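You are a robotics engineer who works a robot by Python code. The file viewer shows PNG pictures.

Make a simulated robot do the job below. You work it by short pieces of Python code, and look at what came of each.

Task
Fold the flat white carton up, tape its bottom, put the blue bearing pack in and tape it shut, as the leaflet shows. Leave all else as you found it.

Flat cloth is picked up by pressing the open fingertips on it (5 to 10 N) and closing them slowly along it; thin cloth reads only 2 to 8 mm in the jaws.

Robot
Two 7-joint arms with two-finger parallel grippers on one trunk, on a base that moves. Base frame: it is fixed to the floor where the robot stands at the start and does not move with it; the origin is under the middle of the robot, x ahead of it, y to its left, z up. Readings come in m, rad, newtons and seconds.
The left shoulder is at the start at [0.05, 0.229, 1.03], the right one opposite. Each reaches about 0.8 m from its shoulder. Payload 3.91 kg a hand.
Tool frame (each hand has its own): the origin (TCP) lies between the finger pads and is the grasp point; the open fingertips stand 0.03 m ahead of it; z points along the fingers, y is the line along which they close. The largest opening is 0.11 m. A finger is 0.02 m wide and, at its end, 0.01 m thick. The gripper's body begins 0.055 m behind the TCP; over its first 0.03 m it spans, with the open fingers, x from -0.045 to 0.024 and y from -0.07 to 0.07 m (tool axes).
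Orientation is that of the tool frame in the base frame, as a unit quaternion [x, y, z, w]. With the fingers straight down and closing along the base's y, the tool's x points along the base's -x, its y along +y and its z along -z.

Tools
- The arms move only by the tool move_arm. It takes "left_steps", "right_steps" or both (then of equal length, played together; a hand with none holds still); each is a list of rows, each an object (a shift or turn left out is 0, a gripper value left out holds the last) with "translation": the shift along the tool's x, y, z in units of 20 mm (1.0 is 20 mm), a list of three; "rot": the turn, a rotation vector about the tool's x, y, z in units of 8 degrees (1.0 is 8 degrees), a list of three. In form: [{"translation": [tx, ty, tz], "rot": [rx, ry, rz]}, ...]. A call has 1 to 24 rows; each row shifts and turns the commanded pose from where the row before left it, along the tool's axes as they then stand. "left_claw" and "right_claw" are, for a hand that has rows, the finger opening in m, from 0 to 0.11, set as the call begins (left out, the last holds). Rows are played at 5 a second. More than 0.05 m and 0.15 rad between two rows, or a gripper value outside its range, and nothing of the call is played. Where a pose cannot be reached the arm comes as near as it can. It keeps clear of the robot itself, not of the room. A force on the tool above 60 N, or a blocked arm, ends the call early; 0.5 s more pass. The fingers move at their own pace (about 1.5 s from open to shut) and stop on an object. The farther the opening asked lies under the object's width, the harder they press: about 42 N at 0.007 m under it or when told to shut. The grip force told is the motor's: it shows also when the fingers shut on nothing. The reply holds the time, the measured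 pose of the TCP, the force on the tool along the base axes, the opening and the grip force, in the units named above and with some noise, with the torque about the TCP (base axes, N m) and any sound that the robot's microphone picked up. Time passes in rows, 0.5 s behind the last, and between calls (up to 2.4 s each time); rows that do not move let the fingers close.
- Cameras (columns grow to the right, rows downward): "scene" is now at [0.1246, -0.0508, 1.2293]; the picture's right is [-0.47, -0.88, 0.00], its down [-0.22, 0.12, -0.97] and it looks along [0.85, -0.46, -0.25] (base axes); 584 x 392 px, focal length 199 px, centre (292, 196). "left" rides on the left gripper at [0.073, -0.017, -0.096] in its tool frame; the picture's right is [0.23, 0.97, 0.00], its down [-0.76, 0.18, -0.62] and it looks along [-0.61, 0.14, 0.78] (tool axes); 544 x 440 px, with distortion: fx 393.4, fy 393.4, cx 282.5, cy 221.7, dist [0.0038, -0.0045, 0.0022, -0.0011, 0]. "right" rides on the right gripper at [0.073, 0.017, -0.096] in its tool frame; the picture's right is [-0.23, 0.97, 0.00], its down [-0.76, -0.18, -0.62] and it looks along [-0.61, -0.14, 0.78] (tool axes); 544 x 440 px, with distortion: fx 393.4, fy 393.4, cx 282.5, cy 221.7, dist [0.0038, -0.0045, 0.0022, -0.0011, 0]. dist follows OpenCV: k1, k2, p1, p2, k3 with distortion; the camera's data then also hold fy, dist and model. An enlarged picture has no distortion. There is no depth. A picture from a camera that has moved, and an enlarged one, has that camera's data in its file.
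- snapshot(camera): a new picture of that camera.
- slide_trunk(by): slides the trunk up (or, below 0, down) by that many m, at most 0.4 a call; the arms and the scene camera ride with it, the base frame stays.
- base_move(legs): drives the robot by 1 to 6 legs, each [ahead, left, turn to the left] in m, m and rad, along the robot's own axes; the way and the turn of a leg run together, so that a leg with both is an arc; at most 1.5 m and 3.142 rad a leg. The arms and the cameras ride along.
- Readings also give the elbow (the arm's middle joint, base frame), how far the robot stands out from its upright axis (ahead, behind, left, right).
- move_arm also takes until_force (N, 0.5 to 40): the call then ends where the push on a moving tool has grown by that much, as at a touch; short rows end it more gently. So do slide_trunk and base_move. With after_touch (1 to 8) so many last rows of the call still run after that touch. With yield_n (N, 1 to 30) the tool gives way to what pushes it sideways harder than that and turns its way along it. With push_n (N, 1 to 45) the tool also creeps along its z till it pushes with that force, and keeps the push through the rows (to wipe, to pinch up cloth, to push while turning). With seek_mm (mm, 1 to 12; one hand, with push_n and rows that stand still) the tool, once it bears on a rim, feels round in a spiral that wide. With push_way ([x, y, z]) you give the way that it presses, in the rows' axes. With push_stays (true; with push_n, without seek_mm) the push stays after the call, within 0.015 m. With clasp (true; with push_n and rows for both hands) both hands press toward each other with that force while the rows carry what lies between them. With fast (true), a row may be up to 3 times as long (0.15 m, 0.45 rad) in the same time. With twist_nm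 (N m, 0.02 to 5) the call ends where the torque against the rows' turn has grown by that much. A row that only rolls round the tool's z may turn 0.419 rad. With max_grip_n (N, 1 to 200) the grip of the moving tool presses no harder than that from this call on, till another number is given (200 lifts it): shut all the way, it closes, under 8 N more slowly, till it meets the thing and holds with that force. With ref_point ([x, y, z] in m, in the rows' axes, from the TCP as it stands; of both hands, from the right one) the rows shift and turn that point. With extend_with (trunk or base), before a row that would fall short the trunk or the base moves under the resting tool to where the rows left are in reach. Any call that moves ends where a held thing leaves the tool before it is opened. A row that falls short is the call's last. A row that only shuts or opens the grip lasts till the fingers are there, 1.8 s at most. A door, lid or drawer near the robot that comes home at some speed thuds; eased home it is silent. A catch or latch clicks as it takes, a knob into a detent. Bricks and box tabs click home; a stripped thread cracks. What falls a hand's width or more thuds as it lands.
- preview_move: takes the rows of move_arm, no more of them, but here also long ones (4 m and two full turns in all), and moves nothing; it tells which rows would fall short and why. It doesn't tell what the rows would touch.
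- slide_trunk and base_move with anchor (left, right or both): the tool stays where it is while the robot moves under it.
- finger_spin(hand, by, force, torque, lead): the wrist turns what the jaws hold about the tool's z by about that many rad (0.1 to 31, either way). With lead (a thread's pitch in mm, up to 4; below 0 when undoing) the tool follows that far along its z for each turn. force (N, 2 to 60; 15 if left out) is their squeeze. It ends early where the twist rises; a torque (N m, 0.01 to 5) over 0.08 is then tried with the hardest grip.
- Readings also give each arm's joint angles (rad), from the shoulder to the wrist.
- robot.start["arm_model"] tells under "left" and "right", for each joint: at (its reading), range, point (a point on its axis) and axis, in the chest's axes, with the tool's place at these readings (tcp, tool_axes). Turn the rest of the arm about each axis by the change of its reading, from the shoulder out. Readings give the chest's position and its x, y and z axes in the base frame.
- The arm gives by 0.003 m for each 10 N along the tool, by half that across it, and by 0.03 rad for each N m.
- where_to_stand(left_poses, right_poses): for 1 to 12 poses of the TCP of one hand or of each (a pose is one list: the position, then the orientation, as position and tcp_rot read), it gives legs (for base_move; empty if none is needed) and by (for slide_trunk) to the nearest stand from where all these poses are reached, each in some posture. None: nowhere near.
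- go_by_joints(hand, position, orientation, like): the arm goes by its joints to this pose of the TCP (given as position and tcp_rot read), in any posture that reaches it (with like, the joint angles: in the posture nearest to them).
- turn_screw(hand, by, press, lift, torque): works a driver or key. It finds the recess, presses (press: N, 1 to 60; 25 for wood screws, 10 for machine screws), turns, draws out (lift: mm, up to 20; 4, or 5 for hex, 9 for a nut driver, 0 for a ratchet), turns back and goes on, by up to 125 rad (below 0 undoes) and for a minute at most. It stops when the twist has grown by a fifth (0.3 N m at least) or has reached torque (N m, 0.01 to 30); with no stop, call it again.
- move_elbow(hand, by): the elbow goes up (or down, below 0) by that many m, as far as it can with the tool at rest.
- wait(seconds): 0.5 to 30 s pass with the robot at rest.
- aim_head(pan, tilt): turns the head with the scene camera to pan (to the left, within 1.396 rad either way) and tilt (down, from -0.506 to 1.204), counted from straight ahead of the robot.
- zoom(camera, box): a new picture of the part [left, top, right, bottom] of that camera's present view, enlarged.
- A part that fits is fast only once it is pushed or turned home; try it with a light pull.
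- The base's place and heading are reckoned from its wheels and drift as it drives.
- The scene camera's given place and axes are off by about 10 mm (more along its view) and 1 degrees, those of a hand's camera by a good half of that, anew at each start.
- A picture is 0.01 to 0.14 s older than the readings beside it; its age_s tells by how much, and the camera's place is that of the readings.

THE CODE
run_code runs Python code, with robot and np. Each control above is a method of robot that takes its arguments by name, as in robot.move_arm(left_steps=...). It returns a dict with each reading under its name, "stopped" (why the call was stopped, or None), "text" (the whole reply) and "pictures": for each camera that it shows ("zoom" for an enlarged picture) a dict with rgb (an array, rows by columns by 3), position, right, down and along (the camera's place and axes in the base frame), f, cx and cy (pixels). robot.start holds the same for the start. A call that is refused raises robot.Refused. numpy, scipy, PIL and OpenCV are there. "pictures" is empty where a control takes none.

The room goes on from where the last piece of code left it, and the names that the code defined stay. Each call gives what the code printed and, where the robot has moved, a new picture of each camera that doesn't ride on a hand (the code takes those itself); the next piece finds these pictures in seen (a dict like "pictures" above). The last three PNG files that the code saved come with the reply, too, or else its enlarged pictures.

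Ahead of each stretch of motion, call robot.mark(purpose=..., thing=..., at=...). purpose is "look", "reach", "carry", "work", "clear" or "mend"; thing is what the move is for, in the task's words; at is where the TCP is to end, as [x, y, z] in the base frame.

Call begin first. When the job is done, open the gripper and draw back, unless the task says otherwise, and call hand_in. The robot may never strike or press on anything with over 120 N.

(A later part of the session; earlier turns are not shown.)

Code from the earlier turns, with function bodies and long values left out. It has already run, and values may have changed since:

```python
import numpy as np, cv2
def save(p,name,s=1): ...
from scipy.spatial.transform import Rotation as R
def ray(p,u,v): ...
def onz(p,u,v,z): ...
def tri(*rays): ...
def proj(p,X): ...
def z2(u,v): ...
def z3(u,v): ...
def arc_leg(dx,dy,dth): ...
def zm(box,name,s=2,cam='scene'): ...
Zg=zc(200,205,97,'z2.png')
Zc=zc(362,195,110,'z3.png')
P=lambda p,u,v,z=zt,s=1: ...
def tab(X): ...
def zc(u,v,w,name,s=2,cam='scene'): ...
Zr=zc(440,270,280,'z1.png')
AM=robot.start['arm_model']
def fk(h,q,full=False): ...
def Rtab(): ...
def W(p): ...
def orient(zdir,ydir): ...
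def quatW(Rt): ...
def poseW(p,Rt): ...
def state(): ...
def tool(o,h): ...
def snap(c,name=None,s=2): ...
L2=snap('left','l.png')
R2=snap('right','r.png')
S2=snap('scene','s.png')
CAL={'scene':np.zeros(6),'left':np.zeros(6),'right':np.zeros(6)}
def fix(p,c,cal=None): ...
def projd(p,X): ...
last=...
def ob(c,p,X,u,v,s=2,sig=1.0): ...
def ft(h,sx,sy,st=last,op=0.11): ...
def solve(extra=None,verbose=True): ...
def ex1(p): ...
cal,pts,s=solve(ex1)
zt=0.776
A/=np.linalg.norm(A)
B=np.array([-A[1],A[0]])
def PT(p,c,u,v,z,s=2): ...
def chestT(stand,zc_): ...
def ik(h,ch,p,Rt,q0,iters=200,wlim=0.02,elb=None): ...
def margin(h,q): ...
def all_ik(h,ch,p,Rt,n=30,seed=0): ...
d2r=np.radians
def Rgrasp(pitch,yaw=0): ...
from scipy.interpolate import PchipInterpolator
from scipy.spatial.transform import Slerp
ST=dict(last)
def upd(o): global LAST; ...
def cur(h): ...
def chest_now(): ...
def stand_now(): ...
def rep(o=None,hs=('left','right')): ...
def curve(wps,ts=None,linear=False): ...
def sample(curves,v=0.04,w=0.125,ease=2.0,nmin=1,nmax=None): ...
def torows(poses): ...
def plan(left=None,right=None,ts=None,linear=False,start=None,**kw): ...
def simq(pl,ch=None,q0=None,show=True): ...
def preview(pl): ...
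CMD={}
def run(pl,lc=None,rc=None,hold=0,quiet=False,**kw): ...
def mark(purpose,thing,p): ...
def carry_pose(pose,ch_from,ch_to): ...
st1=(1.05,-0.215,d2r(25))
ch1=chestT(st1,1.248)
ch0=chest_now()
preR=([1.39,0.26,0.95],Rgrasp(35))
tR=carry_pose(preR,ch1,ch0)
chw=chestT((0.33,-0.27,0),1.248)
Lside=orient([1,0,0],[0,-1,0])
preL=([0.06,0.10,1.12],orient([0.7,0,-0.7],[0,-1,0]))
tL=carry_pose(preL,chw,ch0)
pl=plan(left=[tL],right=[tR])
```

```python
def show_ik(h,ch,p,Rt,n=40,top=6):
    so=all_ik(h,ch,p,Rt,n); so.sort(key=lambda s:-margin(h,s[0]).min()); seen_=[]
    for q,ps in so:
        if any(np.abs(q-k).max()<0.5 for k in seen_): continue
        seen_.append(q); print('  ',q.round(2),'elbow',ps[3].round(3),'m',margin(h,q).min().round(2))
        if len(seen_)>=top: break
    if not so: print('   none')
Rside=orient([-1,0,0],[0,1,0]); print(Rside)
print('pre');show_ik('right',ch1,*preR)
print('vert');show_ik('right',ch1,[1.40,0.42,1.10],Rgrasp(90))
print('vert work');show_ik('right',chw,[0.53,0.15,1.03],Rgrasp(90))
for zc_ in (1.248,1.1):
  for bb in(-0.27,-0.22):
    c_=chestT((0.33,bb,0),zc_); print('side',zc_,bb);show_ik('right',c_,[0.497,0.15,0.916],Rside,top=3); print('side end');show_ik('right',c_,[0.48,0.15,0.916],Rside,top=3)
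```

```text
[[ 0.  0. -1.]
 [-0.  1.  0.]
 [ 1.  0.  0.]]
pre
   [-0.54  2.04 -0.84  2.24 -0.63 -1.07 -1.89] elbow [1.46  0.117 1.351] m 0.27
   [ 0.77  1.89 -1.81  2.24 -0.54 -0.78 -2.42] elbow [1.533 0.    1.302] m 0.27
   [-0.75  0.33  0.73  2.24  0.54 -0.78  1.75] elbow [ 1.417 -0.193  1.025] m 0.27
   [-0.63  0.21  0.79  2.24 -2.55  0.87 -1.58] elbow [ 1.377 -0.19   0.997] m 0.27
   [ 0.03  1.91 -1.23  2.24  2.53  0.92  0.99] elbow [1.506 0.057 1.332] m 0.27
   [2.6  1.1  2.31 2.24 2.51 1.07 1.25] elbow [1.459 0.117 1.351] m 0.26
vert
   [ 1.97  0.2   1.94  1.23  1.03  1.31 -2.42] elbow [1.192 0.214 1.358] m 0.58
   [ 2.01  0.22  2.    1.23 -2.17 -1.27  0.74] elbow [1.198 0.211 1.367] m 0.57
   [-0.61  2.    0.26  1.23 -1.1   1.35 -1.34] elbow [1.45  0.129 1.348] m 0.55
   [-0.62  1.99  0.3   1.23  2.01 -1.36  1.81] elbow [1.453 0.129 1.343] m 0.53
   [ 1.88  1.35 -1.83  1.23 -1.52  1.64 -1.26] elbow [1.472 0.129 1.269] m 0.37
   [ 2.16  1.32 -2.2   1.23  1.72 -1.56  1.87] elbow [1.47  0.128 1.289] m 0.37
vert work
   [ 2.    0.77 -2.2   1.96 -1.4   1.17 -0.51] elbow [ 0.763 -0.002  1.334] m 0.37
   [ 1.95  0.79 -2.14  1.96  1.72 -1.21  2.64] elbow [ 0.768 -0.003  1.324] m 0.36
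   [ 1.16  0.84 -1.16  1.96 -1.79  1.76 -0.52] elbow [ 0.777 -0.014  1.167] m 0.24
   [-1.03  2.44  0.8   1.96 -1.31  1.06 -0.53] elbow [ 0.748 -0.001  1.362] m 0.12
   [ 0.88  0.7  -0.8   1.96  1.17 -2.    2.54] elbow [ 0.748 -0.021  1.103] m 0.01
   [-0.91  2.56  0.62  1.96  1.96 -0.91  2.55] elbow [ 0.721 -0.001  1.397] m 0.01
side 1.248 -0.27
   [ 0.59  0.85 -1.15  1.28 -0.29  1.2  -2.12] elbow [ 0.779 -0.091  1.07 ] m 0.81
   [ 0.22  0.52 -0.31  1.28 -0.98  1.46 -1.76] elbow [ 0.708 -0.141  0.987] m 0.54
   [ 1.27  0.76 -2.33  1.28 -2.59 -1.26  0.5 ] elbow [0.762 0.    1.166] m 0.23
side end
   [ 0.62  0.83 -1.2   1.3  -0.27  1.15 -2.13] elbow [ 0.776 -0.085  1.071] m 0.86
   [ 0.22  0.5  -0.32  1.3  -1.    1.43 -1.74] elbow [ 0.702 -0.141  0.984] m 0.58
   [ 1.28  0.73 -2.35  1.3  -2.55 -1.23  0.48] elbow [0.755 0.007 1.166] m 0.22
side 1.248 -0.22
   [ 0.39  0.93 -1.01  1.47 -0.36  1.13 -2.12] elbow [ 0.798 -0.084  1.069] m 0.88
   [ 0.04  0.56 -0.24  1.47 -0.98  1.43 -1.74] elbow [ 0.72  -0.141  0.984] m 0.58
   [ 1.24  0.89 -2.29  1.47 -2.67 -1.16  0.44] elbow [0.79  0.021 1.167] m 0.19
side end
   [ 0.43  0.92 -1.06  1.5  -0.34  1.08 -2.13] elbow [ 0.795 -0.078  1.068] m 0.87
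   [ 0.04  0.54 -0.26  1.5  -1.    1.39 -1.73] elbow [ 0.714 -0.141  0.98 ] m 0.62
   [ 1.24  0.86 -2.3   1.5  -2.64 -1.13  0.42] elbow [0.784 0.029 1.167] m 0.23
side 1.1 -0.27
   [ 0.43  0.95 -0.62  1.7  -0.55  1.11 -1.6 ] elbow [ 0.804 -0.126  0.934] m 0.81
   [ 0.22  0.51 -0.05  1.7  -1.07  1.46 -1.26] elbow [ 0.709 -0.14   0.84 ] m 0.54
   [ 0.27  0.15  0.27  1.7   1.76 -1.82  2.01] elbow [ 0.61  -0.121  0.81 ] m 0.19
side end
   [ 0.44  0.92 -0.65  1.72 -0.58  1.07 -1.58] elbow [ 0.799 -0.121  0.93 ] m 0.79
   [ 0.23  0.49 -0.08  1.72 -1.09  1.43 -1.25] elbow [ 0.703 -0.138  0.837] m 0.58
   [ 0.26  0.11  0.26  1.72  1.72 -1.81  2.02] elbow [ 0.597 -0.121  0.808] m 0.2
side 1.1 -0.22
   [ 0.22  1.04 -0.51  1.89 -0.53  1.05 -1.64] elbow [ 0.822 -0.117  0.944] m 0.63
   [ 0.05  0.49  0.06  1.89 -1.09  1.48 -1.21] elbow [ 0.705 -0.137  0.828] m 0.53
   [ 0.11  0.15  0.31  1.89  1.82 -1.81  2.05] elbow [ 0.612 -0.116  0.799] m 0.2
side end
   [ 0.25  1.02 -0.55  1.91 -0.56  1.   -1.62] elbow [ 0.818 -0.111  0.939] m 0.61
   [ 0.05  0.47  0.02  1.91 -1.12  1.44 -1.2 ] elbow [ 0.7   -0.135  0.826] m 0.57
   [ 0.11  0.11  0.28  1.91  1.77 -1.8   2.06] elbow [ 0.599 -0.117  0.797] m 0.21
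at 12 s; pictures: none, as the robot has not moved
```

```python
st1=(1.0,-0.215,d2r(30)); ch1=chestT(st1,1.248)
preR=(np.array([1.385,0.36,0.90]),Rgrasp(30))
tR=carry_pose(preR,ch1,ch0); print(tR[0])
q0=np.array(ST['right_joint angles'])
for seed in ([0.0,0.9,-0.3,1.5,-1.5,-0.3,-1.5],[0.3,1.1,-1.2,1.5,-1.0,-0.6,-2],[-0.2,0.6,0.3,1.5,-0.5,0.5,-2.5]):
    q,e,ps=ik('right',ch1,*preR,seed,wlim=0); print('q',q.round(2),e,'elbow',ps[3])
    for s_ in np.linspace(0,1,9):
        t,Rq,pp,_=fk('right',q0+(q-q0)*s_,True); print('    ',(ch0[0]+ch0[1]@t).round(2),(ch0[0]+ch0[1]@pp[3]).round(2))
    pl=plan(right=[([1.424,0.42,0.81],Rgrasp(20)),([1.424,0.48,0.785],Rgrasp(15)),([1.40,0.46,0.93],Rgrasp(40)),([1.30,0.42,1.10],Rgrasp(90))],start={'right':preR})
    sq=simq(pl,ch1,{'right':q})
    for r_ in sq['right'][::3]: print('      ',r_[0].round(2),r_[2][3].round(2))
```

```text
[ 1.3437 -0.1191  0.8998]
q [-0.85  1.89 -0.59  1.78 -0.73 -0.97 -1.66] 2.479292124219732e-06 elbow [1.3933 0.1575 1.2931]
     [ 1.03 -0.09  1.24] [ 1.2  -0.34  1.44]
     [ 1.11 -0.05  1.19] [ 1.2  -0.32  1.42]
     [ 1.18 -0.02  1.15] [ 1.21 -0.31  1.4 ]
     [ 1.26 -0.01  1.11] [ 1.22 -0.3   1.38]
     [ 1.31 -0.01  1.08] [ 1.23 -0.29  1.36]
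     [ 1.35 -0.02  1.04] [ 1.23 -0.29  1.35]
     [ 1.36 -0.04  1.  ] [ 1.24 -0.29  1.33]
     [ 1.36 -0.07  0.95] [ 1.24 -0.29  1.31]
     [ 1.34 -0.12  0.9 ] [ 1.25 -0.3   1.29]
right 18 rows; max err 0.0 min margin 0.15 q end [-0.47  2.34 -0.34  1.38 -0.56  1.04 -1.48] elbow [1.315 0.153 1.428]
       [-0.7   1.83 -0.67  1.78 -0.75 -0.92 -1.73] [1.41 0.14 1.29]
       [-0.42  1.39 -0.65  1.37 -1.07 -0.7  -1.81] [1.44 0.08 1.18]
       [ 0.16  0.98 -0.85  0.62 -1.76 -0.56 -1.34] [1.37 0.1  1.07]
       [-0.11  1.55 -0.75  1.36 -0.64 -0.29 -2.14] [1.44 0.11 1.23]
       [-0.51  2.09 -0.58  1.55 -0.06  0.01 -2.19] [1.37 0.15 1.37]
       [-0.54  2.4  -0.57  1.5  -0.23  0.56 -1.77] [1.3  0.16 1.43]
       [-0.47  2.34 -0.34  1.38 -0.56  1.04 -1.48] [1.31 0.15 1.43]
q [ 0.09  1.72 -1.29  1.78 -0.78 -0.78 -1.91] 1.0688191487229442e-05 elbow [1.4399 0.1002 1.2748]
     [ 1.03 -0.09  1.24] [ 1.2  -0.34  1.44]
     [ 1.12 -0.05  1.2 ] [ 1.21 -0.35  1.42]
     [ 1.21 -0.03  1.17] [ 1.22 -0.35  1.4 ]
     [ 1.29 -0.03  1.14] [ 1.23 -0.35  1.38]
     [ 1.35 -0.04  1.11] [ 1.24 -0.36  1.36]
     [ 1.39 -0.05  1.07] [ 1.25 -0.36  1.34]
     [ 1.4  -0.06  1.03] [ 1.25 -0.36  1.32]
     [ 1.38 -0.08  0.97] [ 1.26 -0.37  1.3 ]
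     [ 1.34 -0.12  0.9 ] [ 1.26 -0.37  1.27]
right 18 rows; max err 0.0 min margin 0.1 q end [-0.49  2.38 -0.38  1.38 -0.48  1.01 -1.53] elbow [1.303 0.156 1.434]
       [ 0.08  1.72 -1.28  1.78 -0.78 -0.79 -1.91] [1.44 0.1  1.28]
       [ 0.07  1.44 -1.25  1.37 -1.01 -0.78 -1.74] [1.43 0.1  1.19]
       [ 0.3   1.02 -1.25  0.62 -1.47 -0.65 -1.35] [1.36 0.12 1.08]
       [ 0.28  1.55 -1.15  1.36 -0.66 -0.3  -2.11] [1.43 0.11 1.23]
       [-0.51  2.1  -0.58  1.55  0.21  0.01 -2.46] [1.37 0.15 1.37]
       [-0.59  2.45 -0.61  1.5  -0.05  0.55 -1.9 ] [1.28 0.17 1.43]
       [-0.49  2.38 -0.38  1.38 -0.48  1.01 -1.53] [1.3  0.16 1.43]
q [-1.14  1.04  0.51  1.78 -0.48 -0.38 -2.84] 1.9827702350350383e-05 elbow [ 1.4731 -0.0327  1.17  ]
     [ 1.03 -0.09  1.24] [ 1.2  -0.34  1.44]
     [ 1.07 -0.03  1.2 ] [ 1.22 -0.32  1.39]
     [1.12 0.02 1.16] [ 1.24 -0.32  1.35]
     [1.17 0.05 1.12] [ 1.25 -0.33  1.3 ]
     [1.22 0.06 1.08] [ 1.26 -0.35  1.26]
     [1.27 0.04 1.03] [ 1.26 -0.38  1.22]
     [1.31 0.01 0.99] [ 1.25 -0.41  1.19]
     [ 1.33 -0.05  0.94] [ 1.24 -0.46  1.18]
     [ 1.34 -0.12  0.9 ] [ 1.22 -0.5   1.17]
right 18 rows; max err 0.001 min margin 0.01 q end [-0.45  2.3  -0.3   1.38 -0.63  1.06 -1.44] elbow [1.324 0.151 1.422]
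       [-1.14  1.04  0.51  1.78 -0.49 -0.38 -2.83] [ 1.47 -0.03  1.17]
       [-0.66  0.87  0.26  1.37 -1.3  -0.18 -2.29] [ 1.43 -0.03  1.08]
       [ 0.08  0.93 -0.57  0.62 -2.01 -0.49 -1.3 ] [1.37 0.09 1.06]
       [-0.31  1.54 -0.53  1.36 -0.63 -0.28 -2.17] [1.44 0.11 1.22]
       [-0.51  2.09 -0.58  1.55 -0.26  0.01 -2.  ] [1.37 0.15 1.37]
       [-0.5   2.35 -0.54  1.5  -0.38  0.57 -1.67] [1.31 0.16 1.43]
       [-0.45  2.3  -0.3   1.38 -0.63  1.06 -1.44] [1.32 0.15 1.42]
at 12 s; pictures: none, as the robot has not moved
```

```python
st1=(0.97,-0.215,d2r(30)); ch1=chestT(st1,1.193)
preR=(np.array([1.385,0.35,0.89]),Rgrasp(30))
mark('reach','flat white carton',[1.424,0.48,0.785])
upd(robot.slide_trunk(by=-0.055)); ch0=chest_now()
tR=carry_pose(preR,ch1,ch0)
q,e,ps=ik('right',ch1,*preR,[-0.3,1.8,-0.9,1.7,-0.8,-0.9,-1.8],wlim=0); print(q,e,ps[3],tR[0])
o=upd(robot.go_by_joints(hand='right',position=[float(x) for x in W(tR[0])],orientation=quatW(tR[1]),like=[float(x) for x in q])); rep(o); print(o['stands out'])
def leg_to(st,frm=None):
    a0,b0,h0=frm or stand_now(); da,db=st[0]-a0,st[1]-b0
    return arc_leg(-np.sin(h0)*da+np.cos(h0)*db,-np.cos(h0)*da-np.sin(h0)*db,st[2]-h0)
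print(leg_to(st1), carry_pose((tab(np.array(ST['right_elbow'])),np.eye(3)),chest_now(),ch1)[0])
```

```text
[-0.3459  1.9403 -1.0568  1.8429 -0.8516 -0.8929 -1.6073] 2.768129828259209e-06 [1.3783 0.1266 1.2798] [ 1.3649 -0.1424  0.8909]
t 18.0 stopped: None
left [0.694  0.0753 1.151 ] z [ 0.  0. -1.] y [-1.     0.005  0.   ] F [ 0.2 -0.5  0. ] M [-0.    0.02 -0.01] open 0.11 0.0
   q [1.777, 0.227, -1.398, 1.297, -1.431, 1.834, -2.035] elbow [ 0.442 -0.071  1.257]
right [ 1.3644 -0.1416  0.8919] z [ 0.437  0.748 -0.498] y [0.251 0.43  0.867] F [-0.  -0.1 -0.1] M [-0.05  0.04 -0.01] open 0.11 0.0
   q [-0.339, 1.939, -1.058, 1.843, -0.848, -0.888, -1.614] elbow [ 1.248 -0.333  1.279]
[0.542, 0.295, 0.346, 0.679]
[0.13919940112623214, -0.29117245248142126, 0.531325817216741] [1.3798 0.1265 1.278 ]
at 18 s; pictures: scene
```

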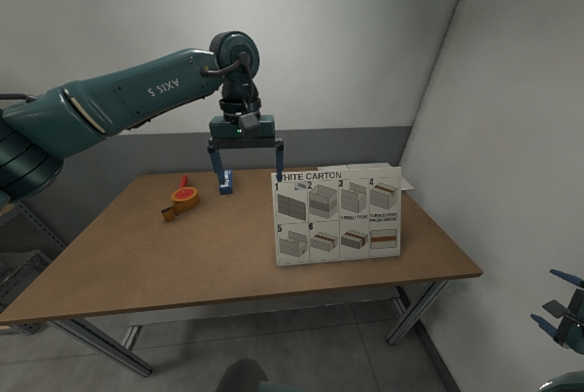

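```python
R3=snap('right','r0.png'); S3=seen['scene']; ST3=dict(ST)
o=upd(robot.base_move(legs=[leg_to(st1)])); rep(o); print(stand_now(),o['stands out'])
o=upd(robot.aim_head(pan=-0.95,tilt=0.6))
R4=snap('right','r.png'); S4=snap('scene','s.png'); ST4=dict(ST)
```

```text
t 21.2 stopped: None
left [0.6992 0.2013 1.1507] z [ 0.  0. -1.] y [-0.872 -0.489  0.   ] F [-0.4 -0.1 -0.4] M [ 0.06 -0.02  0.02] open 0.11 0.2
   q [1.777, 0.227, -1.398, 1.297, -1.431, 1.834, -2.035] elbow [ 0.553 -0.048  1.26 ]
right [1.389  0.343  0.8904] z [ 0.013  0.865 -0.501] y [0.008 0.501 0.865] F [-0.3 -0.1  0.6] M [-0.01  0.01 -0.02] open 0.11 0.0
   q [-0.339, 1.939, -1.058, 1.845, -0.848, -0.89, -1.613] elbow [1.382 0.118 1.28 ]
(np.float64(0.9669821515019705), np.float64(-0.21425510859621624), np.float64(0.5092729583815578)) [0.542, 0.295, 0.346, 0.679]
at 23 s; pictures: scene, r0.png, r.png, s.png
```

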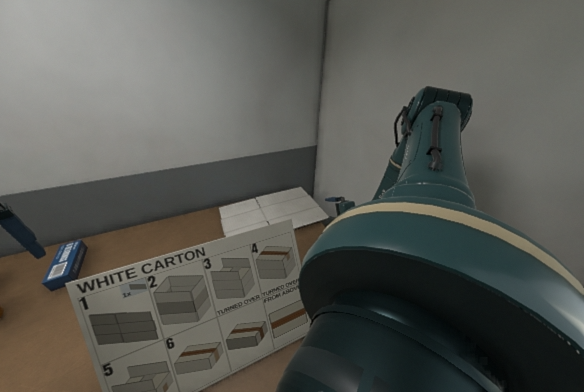

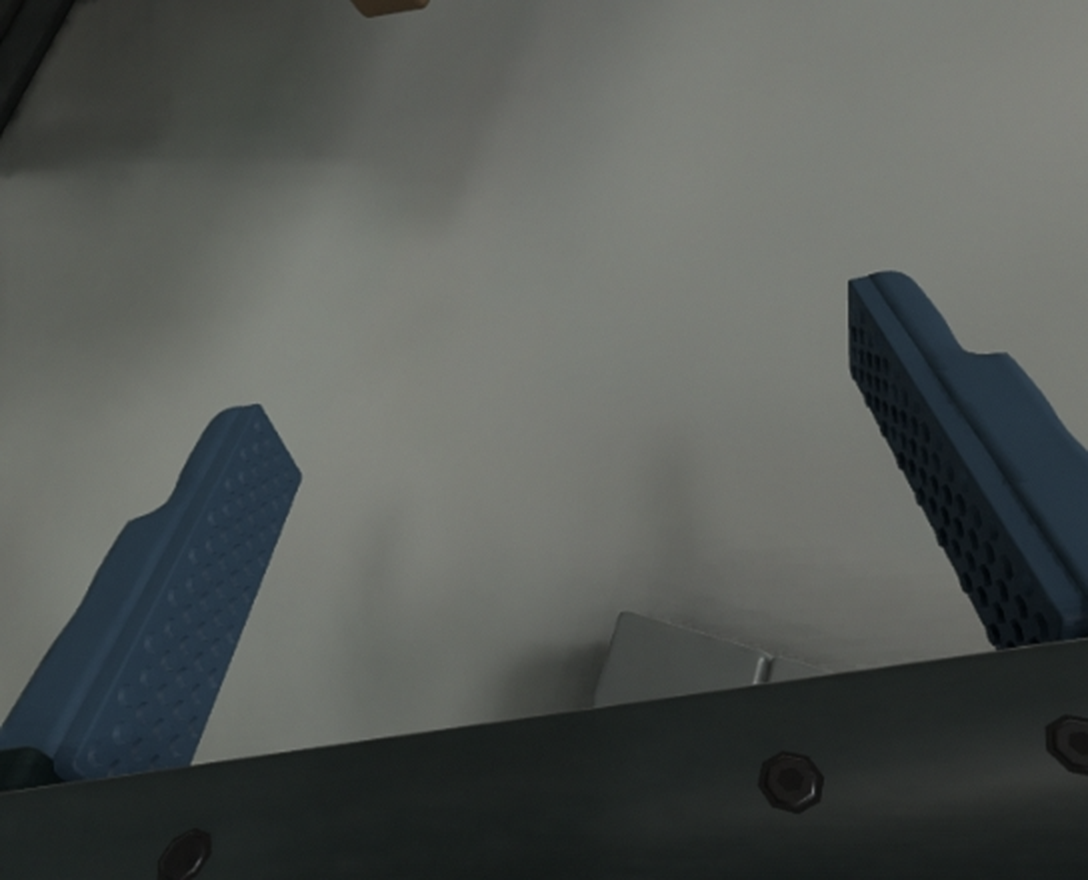

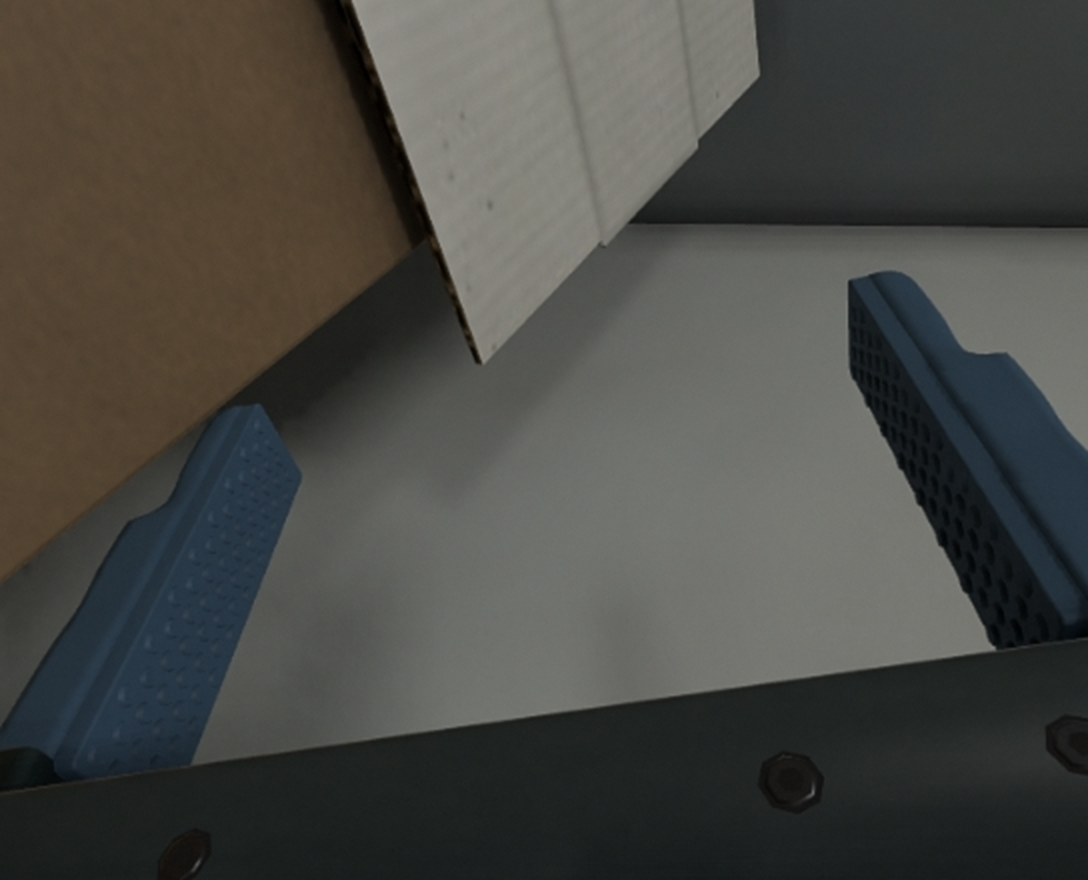

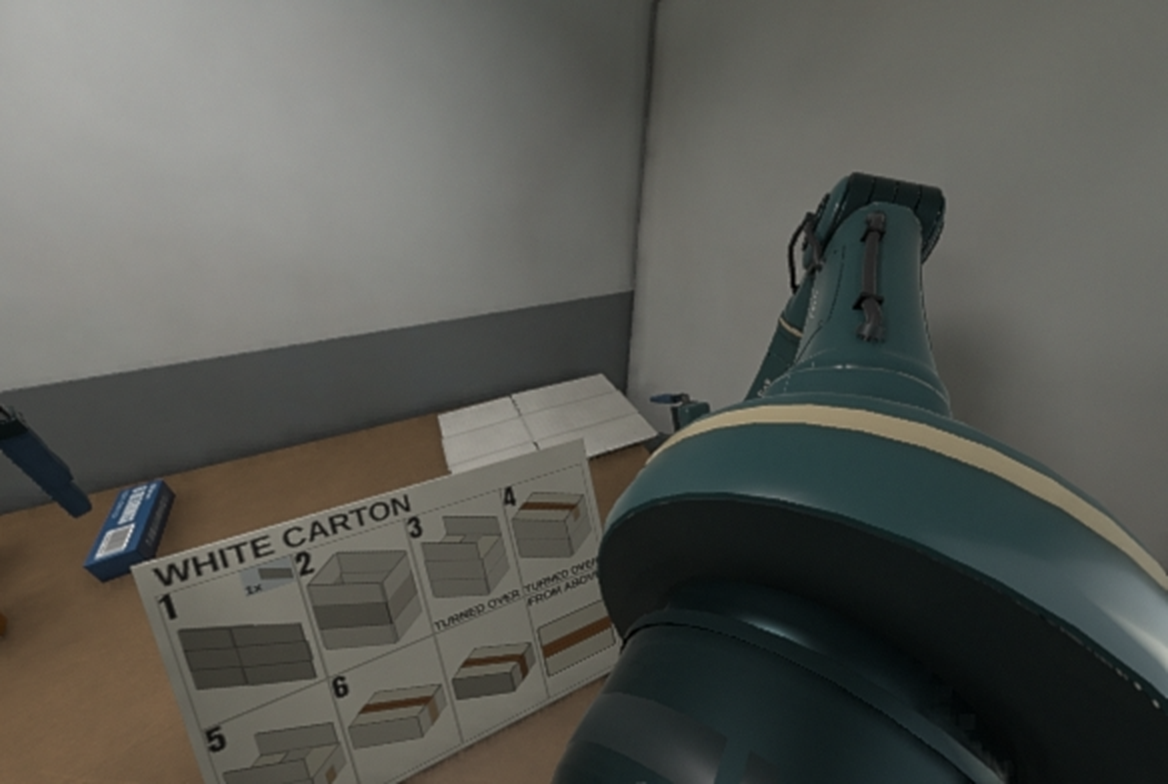

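```python
def rayT(p,c,u,v,s=2):
    o_,d_=ray(fix(p,c),(u+.5)/s-.5,(v+.5)/s-.5); return tab(o_),Rtab().T@d_
def onplane(r_,i,val): o_,d_=r_; return o_+d_*(val-o_[i])/d_[i]
for uv in((623,613),(772,655),(597,705)): print('wallbox',onplane(rayT(R3,'right',*uv),0,1.54))
Z4=zc(275,215,130,'z1.png'); Z4r=zc(270,105,270,'z2.png',cam='right')
for n,uv in dict(corner=(483,363),h1=(603,247),h2=(697,146),far=(759,76)).items(): print(n,PT(R4,'right',*uv,0.79))
print('table edge',PT(R4,'right',427,237,zt),PT(R4,'right',0,581,zt))
```

```text
wallbox [ 1.54   -0.1489  0.8317]
wallbox [ 1.54   -0.1479  0.8892]
wallbox [ 1.54   -0.1836  0.8321]
corner [1.4468 0.4397 0.79  ]
h1 [1.4509 0.5282 0.79  ]
h2 [1.4512 0.6297 0.79  ]
far [1.4497 0.721  0.79  ]
table edge [1.4052 0.4497 0.776 ] [1.4039 0.2985 0.776 ]
at 23 s; pictures: z1.png, z2.png
```

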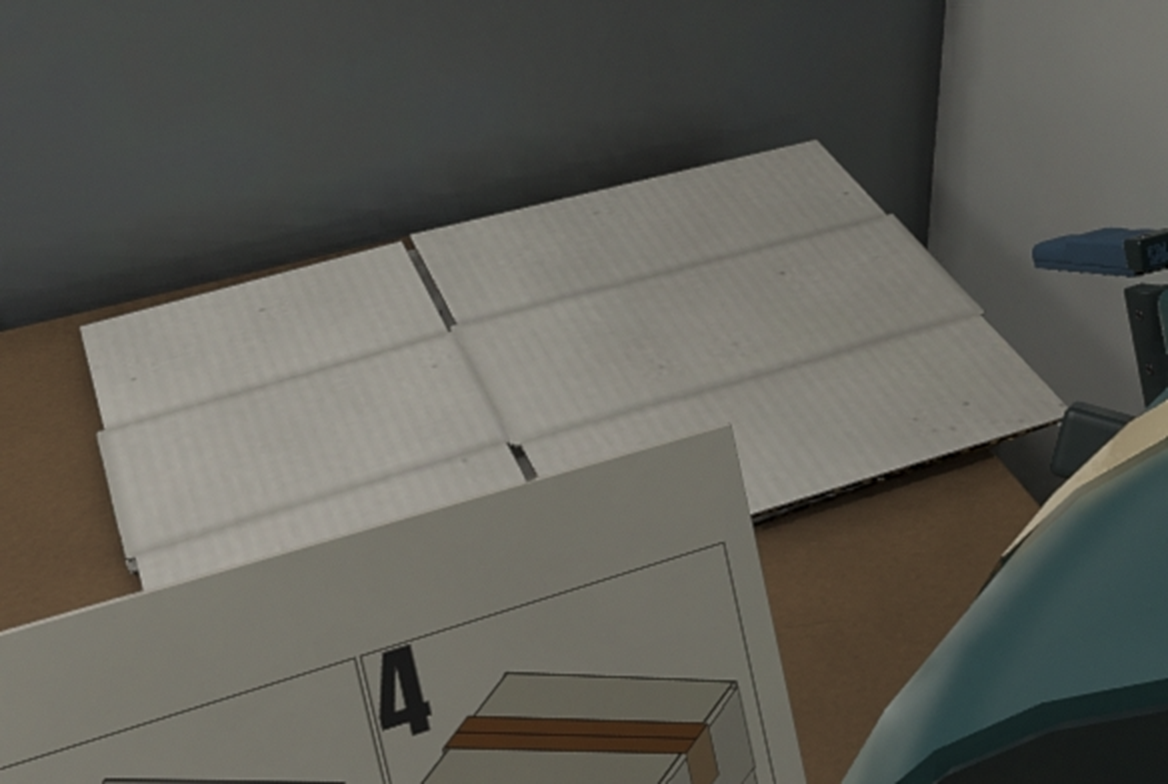

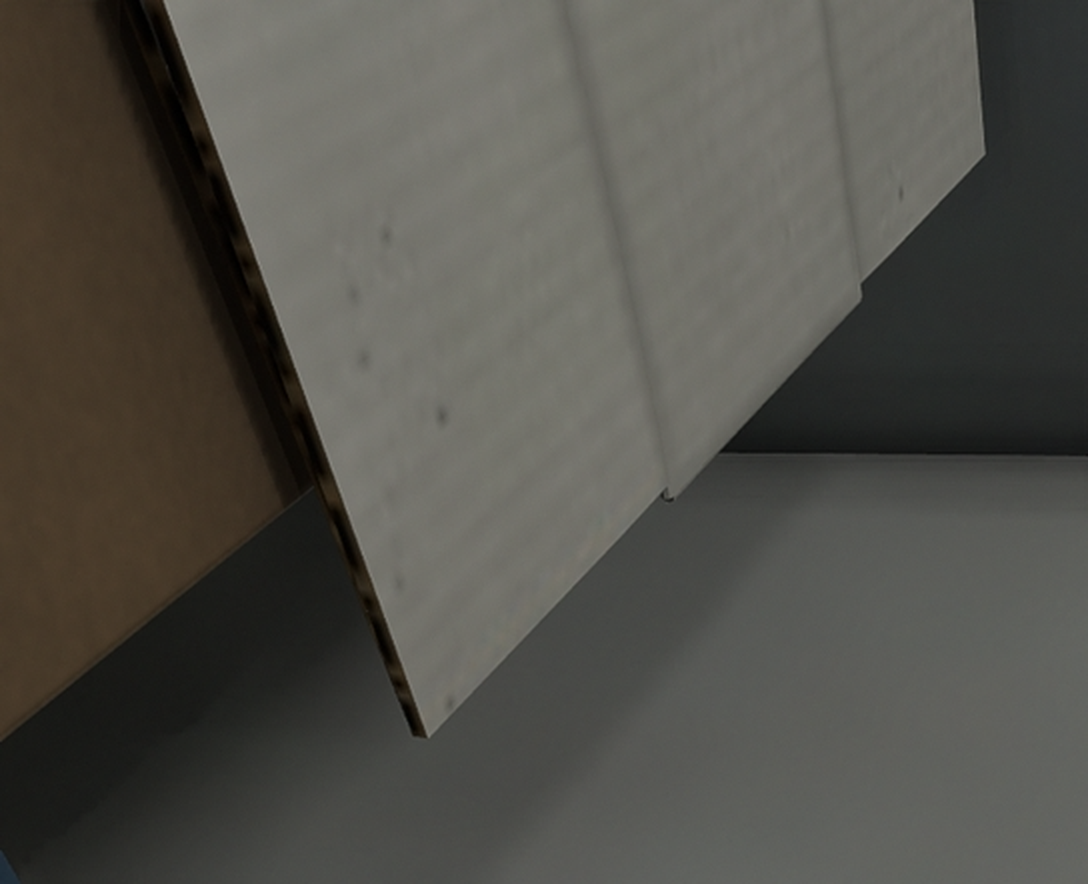

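```python
for n,(a_,b_) in dict(far=((816,140),(985,153)),h2=((891,214),(862,296)),h1=((983,315),(673,500)),spot=((966,404),(441,414)),spot2=((845,193),(901,192)),corner=((1069,409),(429,738))).items():
    print(n,tri(rayT(Z4,'scene',*a_),rayT(Z4r,'right',*b_)))
print([PT(Z4,'scene',*uv,zt) for uv in((992,452),(1040,505),(0,331))])
for n,uv in dict(bl=(80,326),s1=(402,241),s2=(411,235),l1=(98,433),l2=(128,558),p1a=(452,328),p1b=(510,443)).items(): print(n,PT(Z4,'scene',*uv,zt+(0.007 if n[0] in 'bl' else 0.014)))
```

```text
far (array([1.4451, 0.7092, 0.7942]), [0.0009501776886828687, 0.000950177688683111])
h2 (array([1.4459, 0.6184, 0.7956]), [0.001081362178161596, 0.0010813621781616324])
h1 (array([1.436 , 0.5044, 0.8058]), [0.001805466523601255, 0.0018054665236011418])
spot (array([1.3977, 0.4585, 0.7962]), [0.0019790006890435786, 0.001979000689043875])
spot2 (array([1.4336, 0.6503, 0.7943]), [0.001196555289638808, 0.0011965552896387064])
corner (array([1.3918, 0.3734, 0.8574]), [0.00014963203285720827, 0.00014963203285689417])
[array([1.4022, 0.4397, 0.776 ]), array([1.4028, 0.3982, 0.776 ]), array([0.9761, 0.7429, 0.776 ])]
bl [1.015  0.7197 0.783 ]
s1 [1.1885 0.715  0.79  ]
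s2 [1.1947 0.7186 0.79  ]
l1 [1.01   0.6278 0.783 ]
l2 [1.0086 0.5349 0.783 ]
p1a [1.1894 0.6272 0.79  ]
p1b [1.1868 0.529  0.79  ]
at 23 s; pictures: none, as the robot has not moved
```

```python
print(PT(Z4r,'right',429,738,0.794),PT(R4,'right',427,237,0.779))
for z in(0,0.1,0.3): print('rack',z,[PT(S2,'scene',*uv,z).round(2) for uv in((85,675),(0,668))])
for uv in((30,400),(150,515)): print('upright',[onplane(rayT(S2,'scene',*uv),1,bb).round(2) for bb in(0.3,0.75)])
Rg=Rgrasp(10,8); pg=np.array([1.431,0.471,0.792])
pl=plan(right=[(pg-0.09*Rg[:,2]+[0.003,0,0.012],Rg),(pg-0.075*Rg[:,2],Rg)],ts=[0,4,5],v=0.025,w=0.08)
sq=simq(pl); preview(pl)
pl2=plan(right=[(pg-0.09*Rg[:,2]+[0.003,0,0.012],Rg),(pg,Rg)]); preview(pl2); simq(pl2)
# clearance of the gripper's body to the table along the way
body=np.array([[x,y,z] for x in(-0.045,0.024) for y in(-0.07,0.07) for z in(-0.055,-0.11)]+[[x,y,0.03] for x in(-0.01,0.01) for y in(-0.065,0.035)])
for p,Rt in pl['right']:
    Q=p+body@Rt.T; print(p.round(3),round(np.min(np.maximum(Q[:,0]-1.403,Q[:,2]-0.779)),3))
```

```text
[1.4444 0.4357 0.794 ] [1.4036 0.4468 0.779 ]
rack 0 [array([-0.69,  0.31,  0.  ]), array([-0.96,  0.35,  0.  ])]
rack 0.1 [array([-0.59,  0.26,  0.1 ]), array([-0.84,  0.31,  0.1 ])]
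rack 0.3 [array([-0.39,  0.18,  0.3 ]), array([-0.6 ,  0.21,  0.3 ])]
upright [array([-0.09,  0.3 ,  1.01]), array([-0.71,  0.75,  0.7 ])]
upright [array([-0.09,  0.3 ,  0.71]), array([-0.72,  0.75,  0.18])]
right 8 rows; max err 0.0 min margin 0.63 q end [-0.09  1.33 -1.12  1.   -1.46 -1.01 -1.32] elbow [1.402 0.084 1.102]
preview: every row is in reach
preview: every row is in reach
right 8 rows; max err 0.0 min margin 0.55 q end [ 0.22  1.11 -1.16  0.58 -1.78 -0.83 -1.08] elbow [1.358 0.106 1.045]
[1.39  0.344 0.892] 0.042
[1.395 0.345 0.888] 0.038
[1.409 0.349 0.878] 0.027
[1.425 0.355 0.862] 0.012
[1.437 0.364 0.848] 0.02
[1.444 0.373 0.834] 0.024
[1.446 0.382 0.821] 0.029
[1.443 0.394 0.809] 0.026
[1.441 0.398 0.805] 0.024
at 23 s; pictures: scene
```

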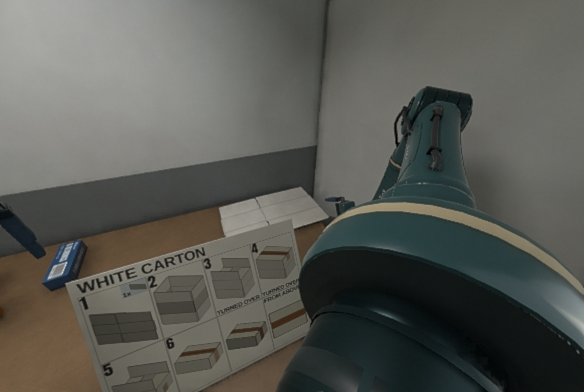

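```python
mark('reach','flat white carton',pg)
pl=plan(right=[([1.44,0.358,0.865],Rgrasp(22,4)),(pg-0.075*Rg[:,2],Rg)],v=0.022,w=0.07)
o=run(pl,rc=0.05)
R5=snap('right','r.png'); S5=snap('scene'); ST5=dict(ST); Z5=zc(325,215,80,'z1.png')
```

```text
t 24.9 stopped: None
right [1.4421 0.3974 0.8046] z [-0.14   0.975 -0.174] y [-0.022  0.173  0.985] F [ 0.2 -1.   1.9] M [0.01 0.01 0.  ] open 0.0506 0.0
   q [-0.185, 1.314, -0.988, 1.002, -1.51, -0.981, -1.312] elbow [1.404 0.078 1.1  ]
   | right joints allow a turn about the tool's z of: [4.189, -1.571]
   right off target [ 0.8 -0.5 -0.4] mm [-0.1  0.1  0.1] deg
at 25 s; pictures: scene, r.png, z1.png
```

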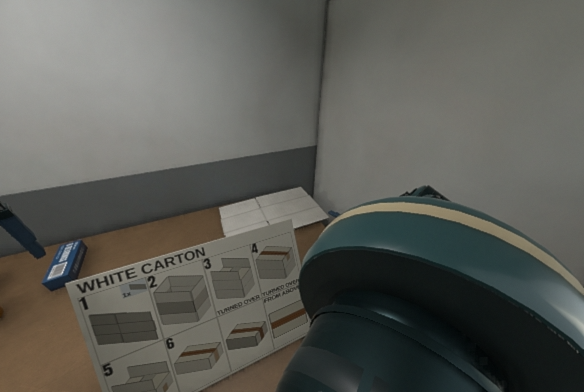

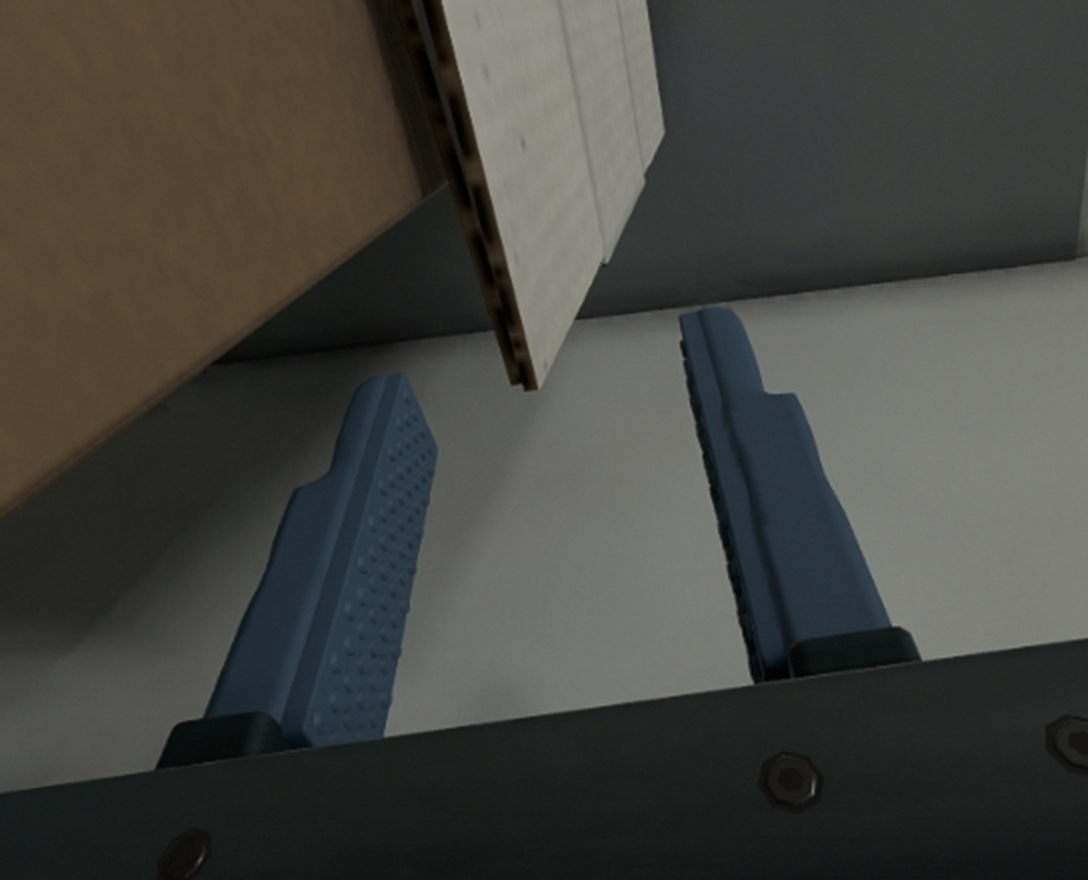

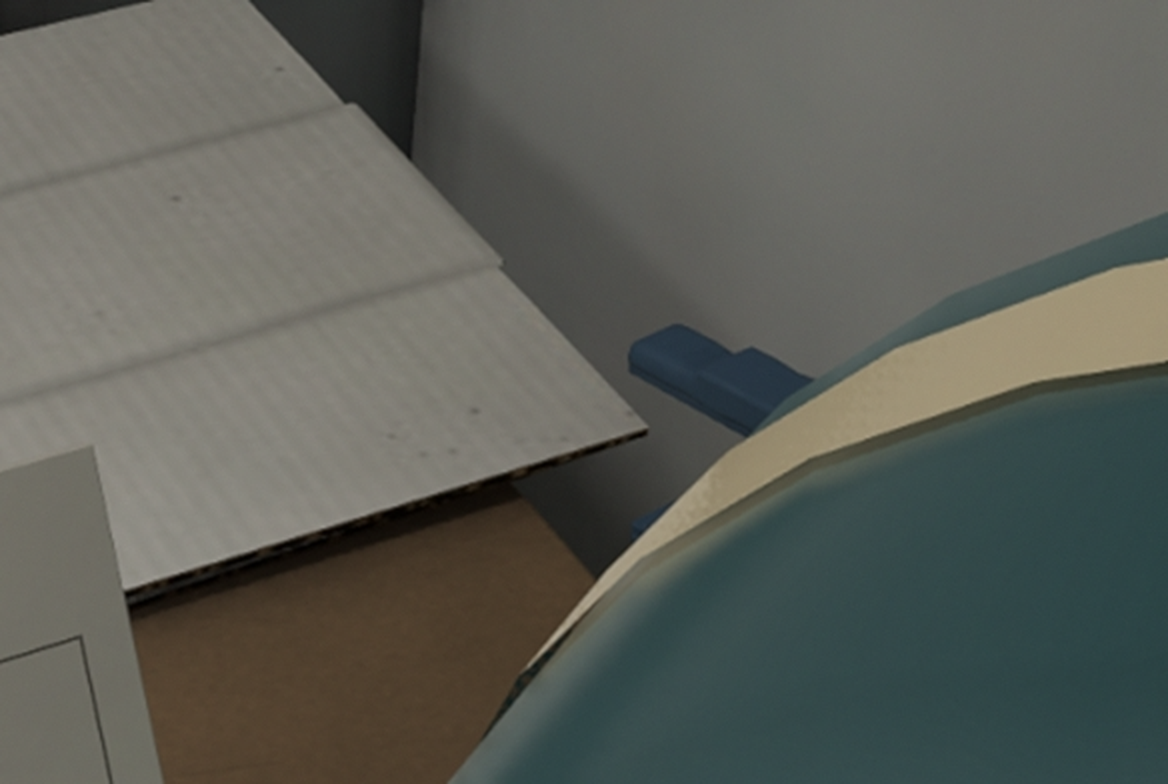

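```python
print('corner',tri(rayT(R5,'right',538,389),rayT(Z4r,'right',429,738),rayT(Z5,'scene',648,429)))
print('corner RR',tri(rayT(R5,'right',538,389),rayT(Z4r,'right',429,738)))
print('spot',tri(rayT(R5,'right',523,144),rayT(Z4r,'right',441,414),rayT(Z5,'scene',474,411)))
print('far',tri(rayT(R5,'right',665,132),rayT(Z4r,'right',985,153),rayT(Z4,'scene',816,140)))
print('h1',tri(rayT(R5,'right',607,262),rayT(Z4r,'right',673,500),rayT(Z5,'scene',501,263)))
for z in(0.774,0.777,0.78): print(z,PT(R5,'right',445,185,z),PT(R5,'right',0,516,z),PT(R4,'right',427,237,z),PT(R4,'right',0,581,z))
t,Rt=cur('right')
print('tip in scene',projd(fix(Z5,'scene'),W(t+Rt@[0.01,0.0253,0.03]))*2,projd(fix(Z5,'scene'),W(t+Rt@[0.01,-0.0253,0.03]))*2)
```

```text
corner (array([1.4398, 0.4299, 0.7966]), [0.000528798567123164, 0.0025286929163426015, 0.0022070339982489446])
corner RR (array([1.4426, 0.4347, 0.7949]), [0.0008851712456206143, 0.000885171245620088])
spot (array([1.3987, 0.4598, 0.7951]), [0.0006000763186053002, 0.0017363355693634825, 0.002209536321296517])
far (array([1.4448, 0.7092, 0.7941]), [0.0005706986329013283, 0.0012350837495661983, 0.0006660399044028563])
h1 (array([1.4446, 0.5185, 0.7954]), [0.00047974544834690144, 0.0020656763192057064, 0.001608554959905508])
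0.774 [1.4055 0.4664 0.774 ] [1.4043 0.3445 0.774 ] [1.4062 0.4517 0.774 ] [1.405  0.2987 0.774 ]
0.777 [1.4042 0.4592 0.777 ] [1.403  0.3425 0.777 ] [1.4046 0.4488 0.777 ] [1.4034 0.2983 0.777 ]
0.78 [1.4029 0.4519 0.78  ] [1.4017 0.3406 0.78  ] [1.403  0.4459 0.78  ] [1.4018 0.2979 0.78  ]
tip in scene [622.2818 359.9846] [624.137  505.9944]
at 25 s; pictures: none, as the robot has not moved
```

```python
pg=np.array([1.4295,0.469,0.7935])
o=run(plan(right=[(pg,Rg)],v=0.018))
if not o['stopped']:
    o=upd(robot.move_arm(right_steps=[{'translation':[0,0,0],'rot':[0,0,0]}],right_claw=0.0)); rep(o,('right',))
R6=snap('right','r.png'); Z6=zc(290,210,130,'z1.png')
```

```text
t 26.8 stopped: None
right [1.4289 0.4694 0.7933] z [-0.132  0.977 -0.168] y [-0.025  0.166  0.986] F [-0.2  0.3 -0.1] M [ 0.02  0.   -0.03] open 0.0506 0.1
   q [0.152, 1.114, -1.03, 0.623, -1.824, -0.803, -1.115] elbow [1.362 0.1   1.045]
   | right joints allow a turn about the tool's z of: [4.014, -1.92]
   right off target [-0.6  0.4 -0.2] mm [ 0.3 -0.1 -0.3] deg
t 27.7 stopped: None
right [1.4291 0.4695 0.796 ] z [-0.131  0.98  -0.15 ] y [-0.016  0.149  0.989] F [0.4 0.4 3.4] M [ 0.5   0.37 -0.07] open 0.0071 41.9
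   q [0.152, 1.108, -1.025, 0.618, -1.817, -0.817, -1.112] elbow [1.365 0.1   1.045]
   | left_mean force: [-0.3, -0.14, 0.14]
   | right_mean force: [0.12, -0.18, 0.89]
   | right joints allow a turn about the tool's z of: [4.014, -1.92]
at 28 s; pictures: scene, r.png, z1.png
```

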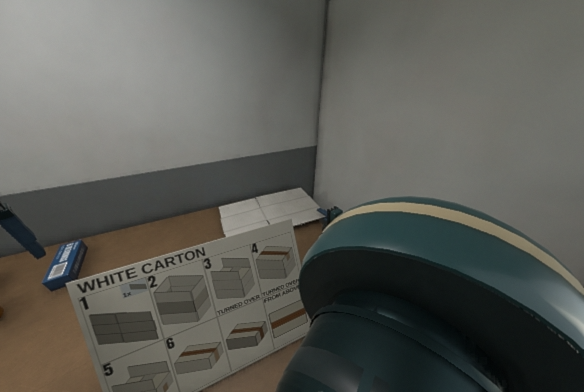

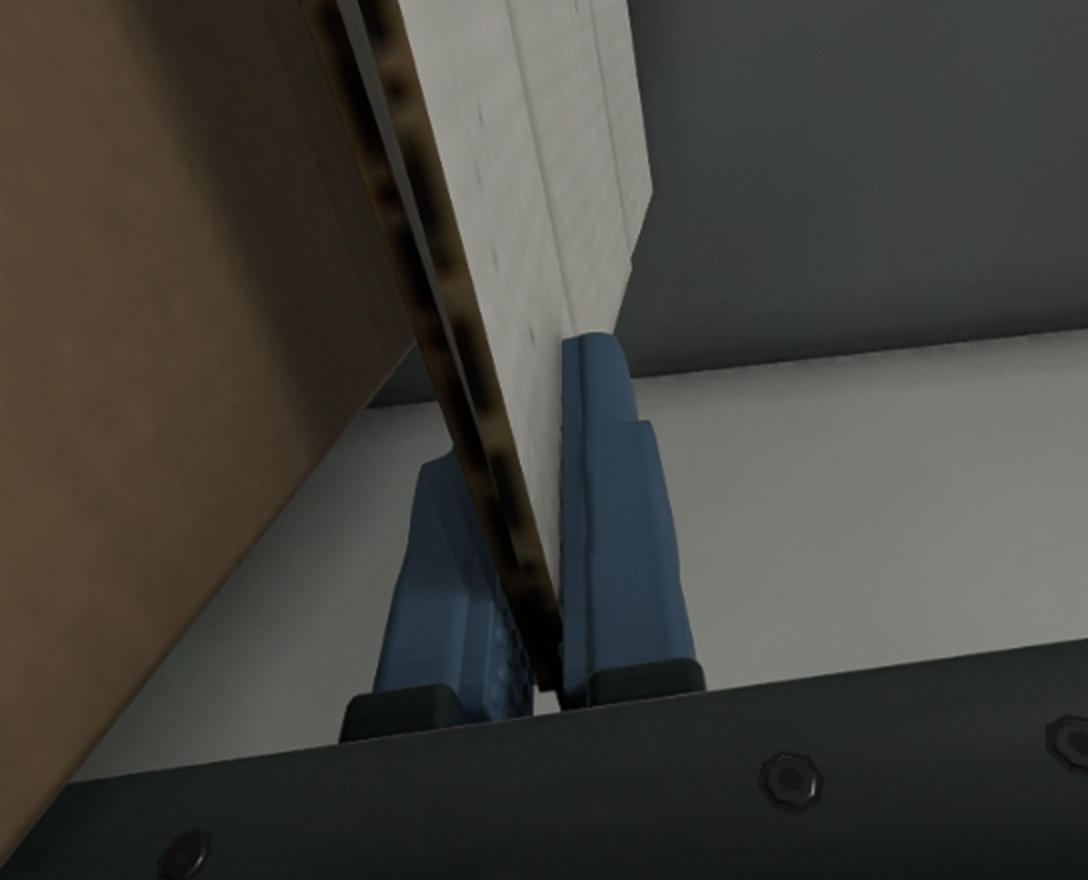

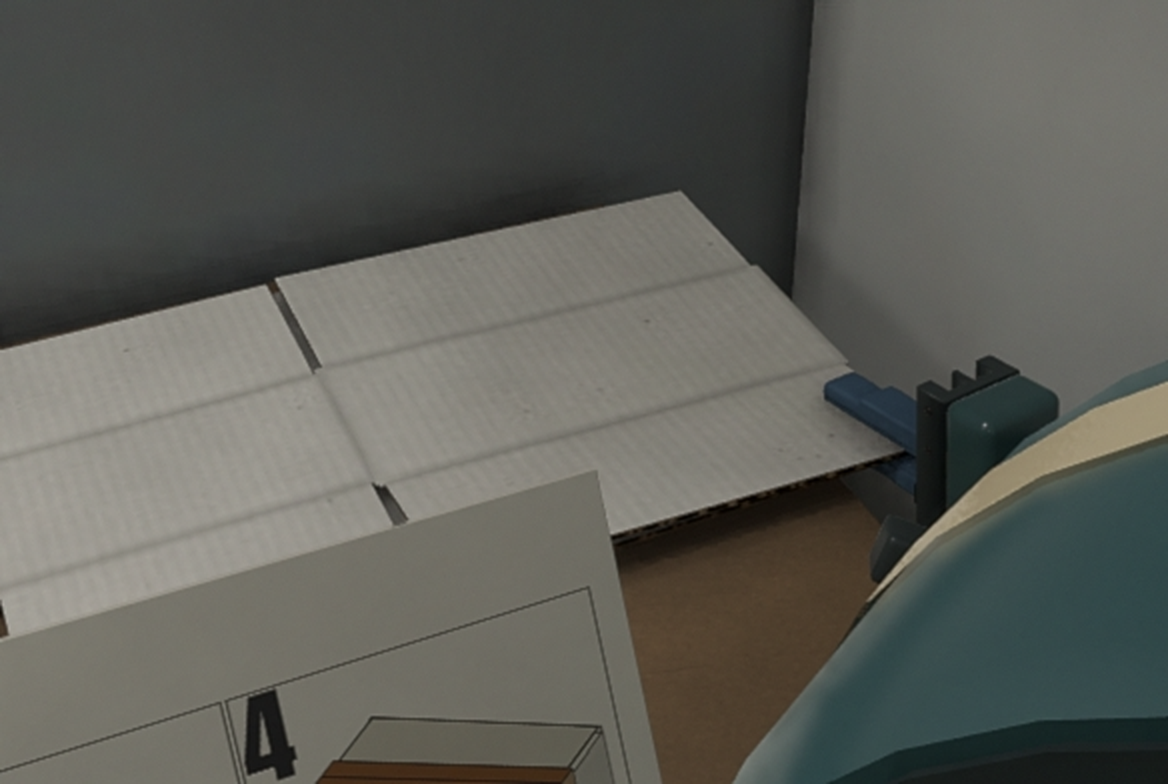

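```python
Rx=lambda d:R.from_euler('x',d,degrees=True).as_matrix(); Ry=lambda d:R.from_euler('y',d,degrees=True).as_matrix(); Rz=lambda d:R.from_euler('z',d,degrees=True).as_matrix()
Rrel=Rgrasp(0,8)
stw=(0.32,-0.26,0.0); chw=chestT(stw,1.193)
preL=(np.array([0.04,0.09,1.02]),orient([0.7,0,-0.7],[0,-1,0]))
tL=carry_pose(preL,chw,chest_now()); print(tL[0])
wr=[([1.426,0.468,0.845],Rx(-12)@Rrel),([1.385,0.455,0.955],Rx(-35)@Rrel),([1.27,0.43,1.07],Rx(-65)@Rrel),([1.10,0.41,1.105],Rx(-90)@Rrel),([0.95,0.40,1.105],Rx(-90)@Rrel)]
pl=plan(right=wr,left=[tL],ts={'right':[0,0.6,1.7,2.9,4,4.8]},v=0.035,w=0.11)
sq=simq(pl); preview(pl)
for r_,l_ in zip(sq['right'][::3],sq['left'][::3]): print(r_[0].round(2),r_[2][3].round(2),'|',l_[0].round(2),l_[2][3].round(2))
print([p.round(2) for p,_ in pl['left'][::4]])
```

```text
[ 0.5524 -0.047   1.0217]
left 22 rows; max err 0.0 min margin 0.24 q end [ 1.31  1.54 -1.44  2.03 -0.88  1.15 -1.29] elbow [ 0.459 -0.41   1.19 ]
right 22 rows; max err 0.2102 min margin 0.01 q end [-0.68  2.56 -0.07  1.39 -2.85 -1.    1.9 ] elbow [1.207 0.179 1.382]
preview: right hand would fall short: row 12, 13, 14, 15, 16, 17, 18, 19, 20, 21 (row 12: joint 2, 5 at its end (1 is at the shoulder); short by 0.02 m and 0.052 rad; another posture of the arm reaches the last pose; with extend_with the robot looks for a place from which the rows are in reach)
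[ 0.16  1.11 -1.05  0.62 -1.8  -0.83 -1.11] [1.36 0.1  1.05] | [ 1.83  0.23 -1.49  1.3  -1.36  1.77 -2.04] [ 0.55 -0.05  1.28]
[ 0.06  1.37 -1.03  0.98 -1.59 -0.74 -1.23] [1.4  0.1  1.12] | [ 1.89  0.39 -1.62  1.45 -1.18  1.63 -1.88] [ 0.52 -0.09  1.29]
[ 0.03  1.82 -1.    1.46 -1.43 -0.36 -1.19] [1.4  0.1  1.26] | [ 1.86  0.63 -1.65  1.64 -1.09  1.52 -1.66] [ 0.48 -0.14  1.27]
[-0.38  2.35 -0.81  1.65 -1.93 -0.33 -0.18] [1.3  0.13 1.38] | [ 1.79  0.84 -1.63  1.78 -1.06  1.44 -1.5 ] [ 0.45 -0.2   1.24]
[-0.4   2.56 -0.67  1.66 -2.85 -0.54  1.  ] [1.25 0.13 1.42] | [ 1.69  1.05 -1.59  1.89 -1.03  1.36 -1.38] [ 0.43 -0.26  1.21]
[-0.51  2.56 -0.49  1.57 -2.85 -0.86  1.39] [1.23 0.15 1.41] | [ 1.58  1.24 -1.54  1.97 -1.    1.3  -1.31] [ 0.43 -0.32  1.2 ]
[-0.6   2.56 -0.27  1.46 -2.85 -1.01  1.67] [1.22 0.17 1.39] | [ 1.45  1.4  -1.49  2.01 -0.95  1.22 -1.28] [ 0.44 -0.37  1.19]
[-0.68  2.56 -0.08  1.4  -2.85 -1.    1.88] [1.21 0.18 1.38] | [ 1.34  1.53 -1.45  2.03 -0.89  1.15 -1.28] [ 0.46 -0.41  1.19]
[array([0.7 , 0.2 , 1.15]), array([0.67, 0.16, 1.13]), array([0.64, 0.1 , 1.1 ]), array([0.61, 0.05, 1.07]), array([0.58, 0.  , 1.05]), array([ 0.56, -0.04,  1.03])]
at 28 s; pictures: scene
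```

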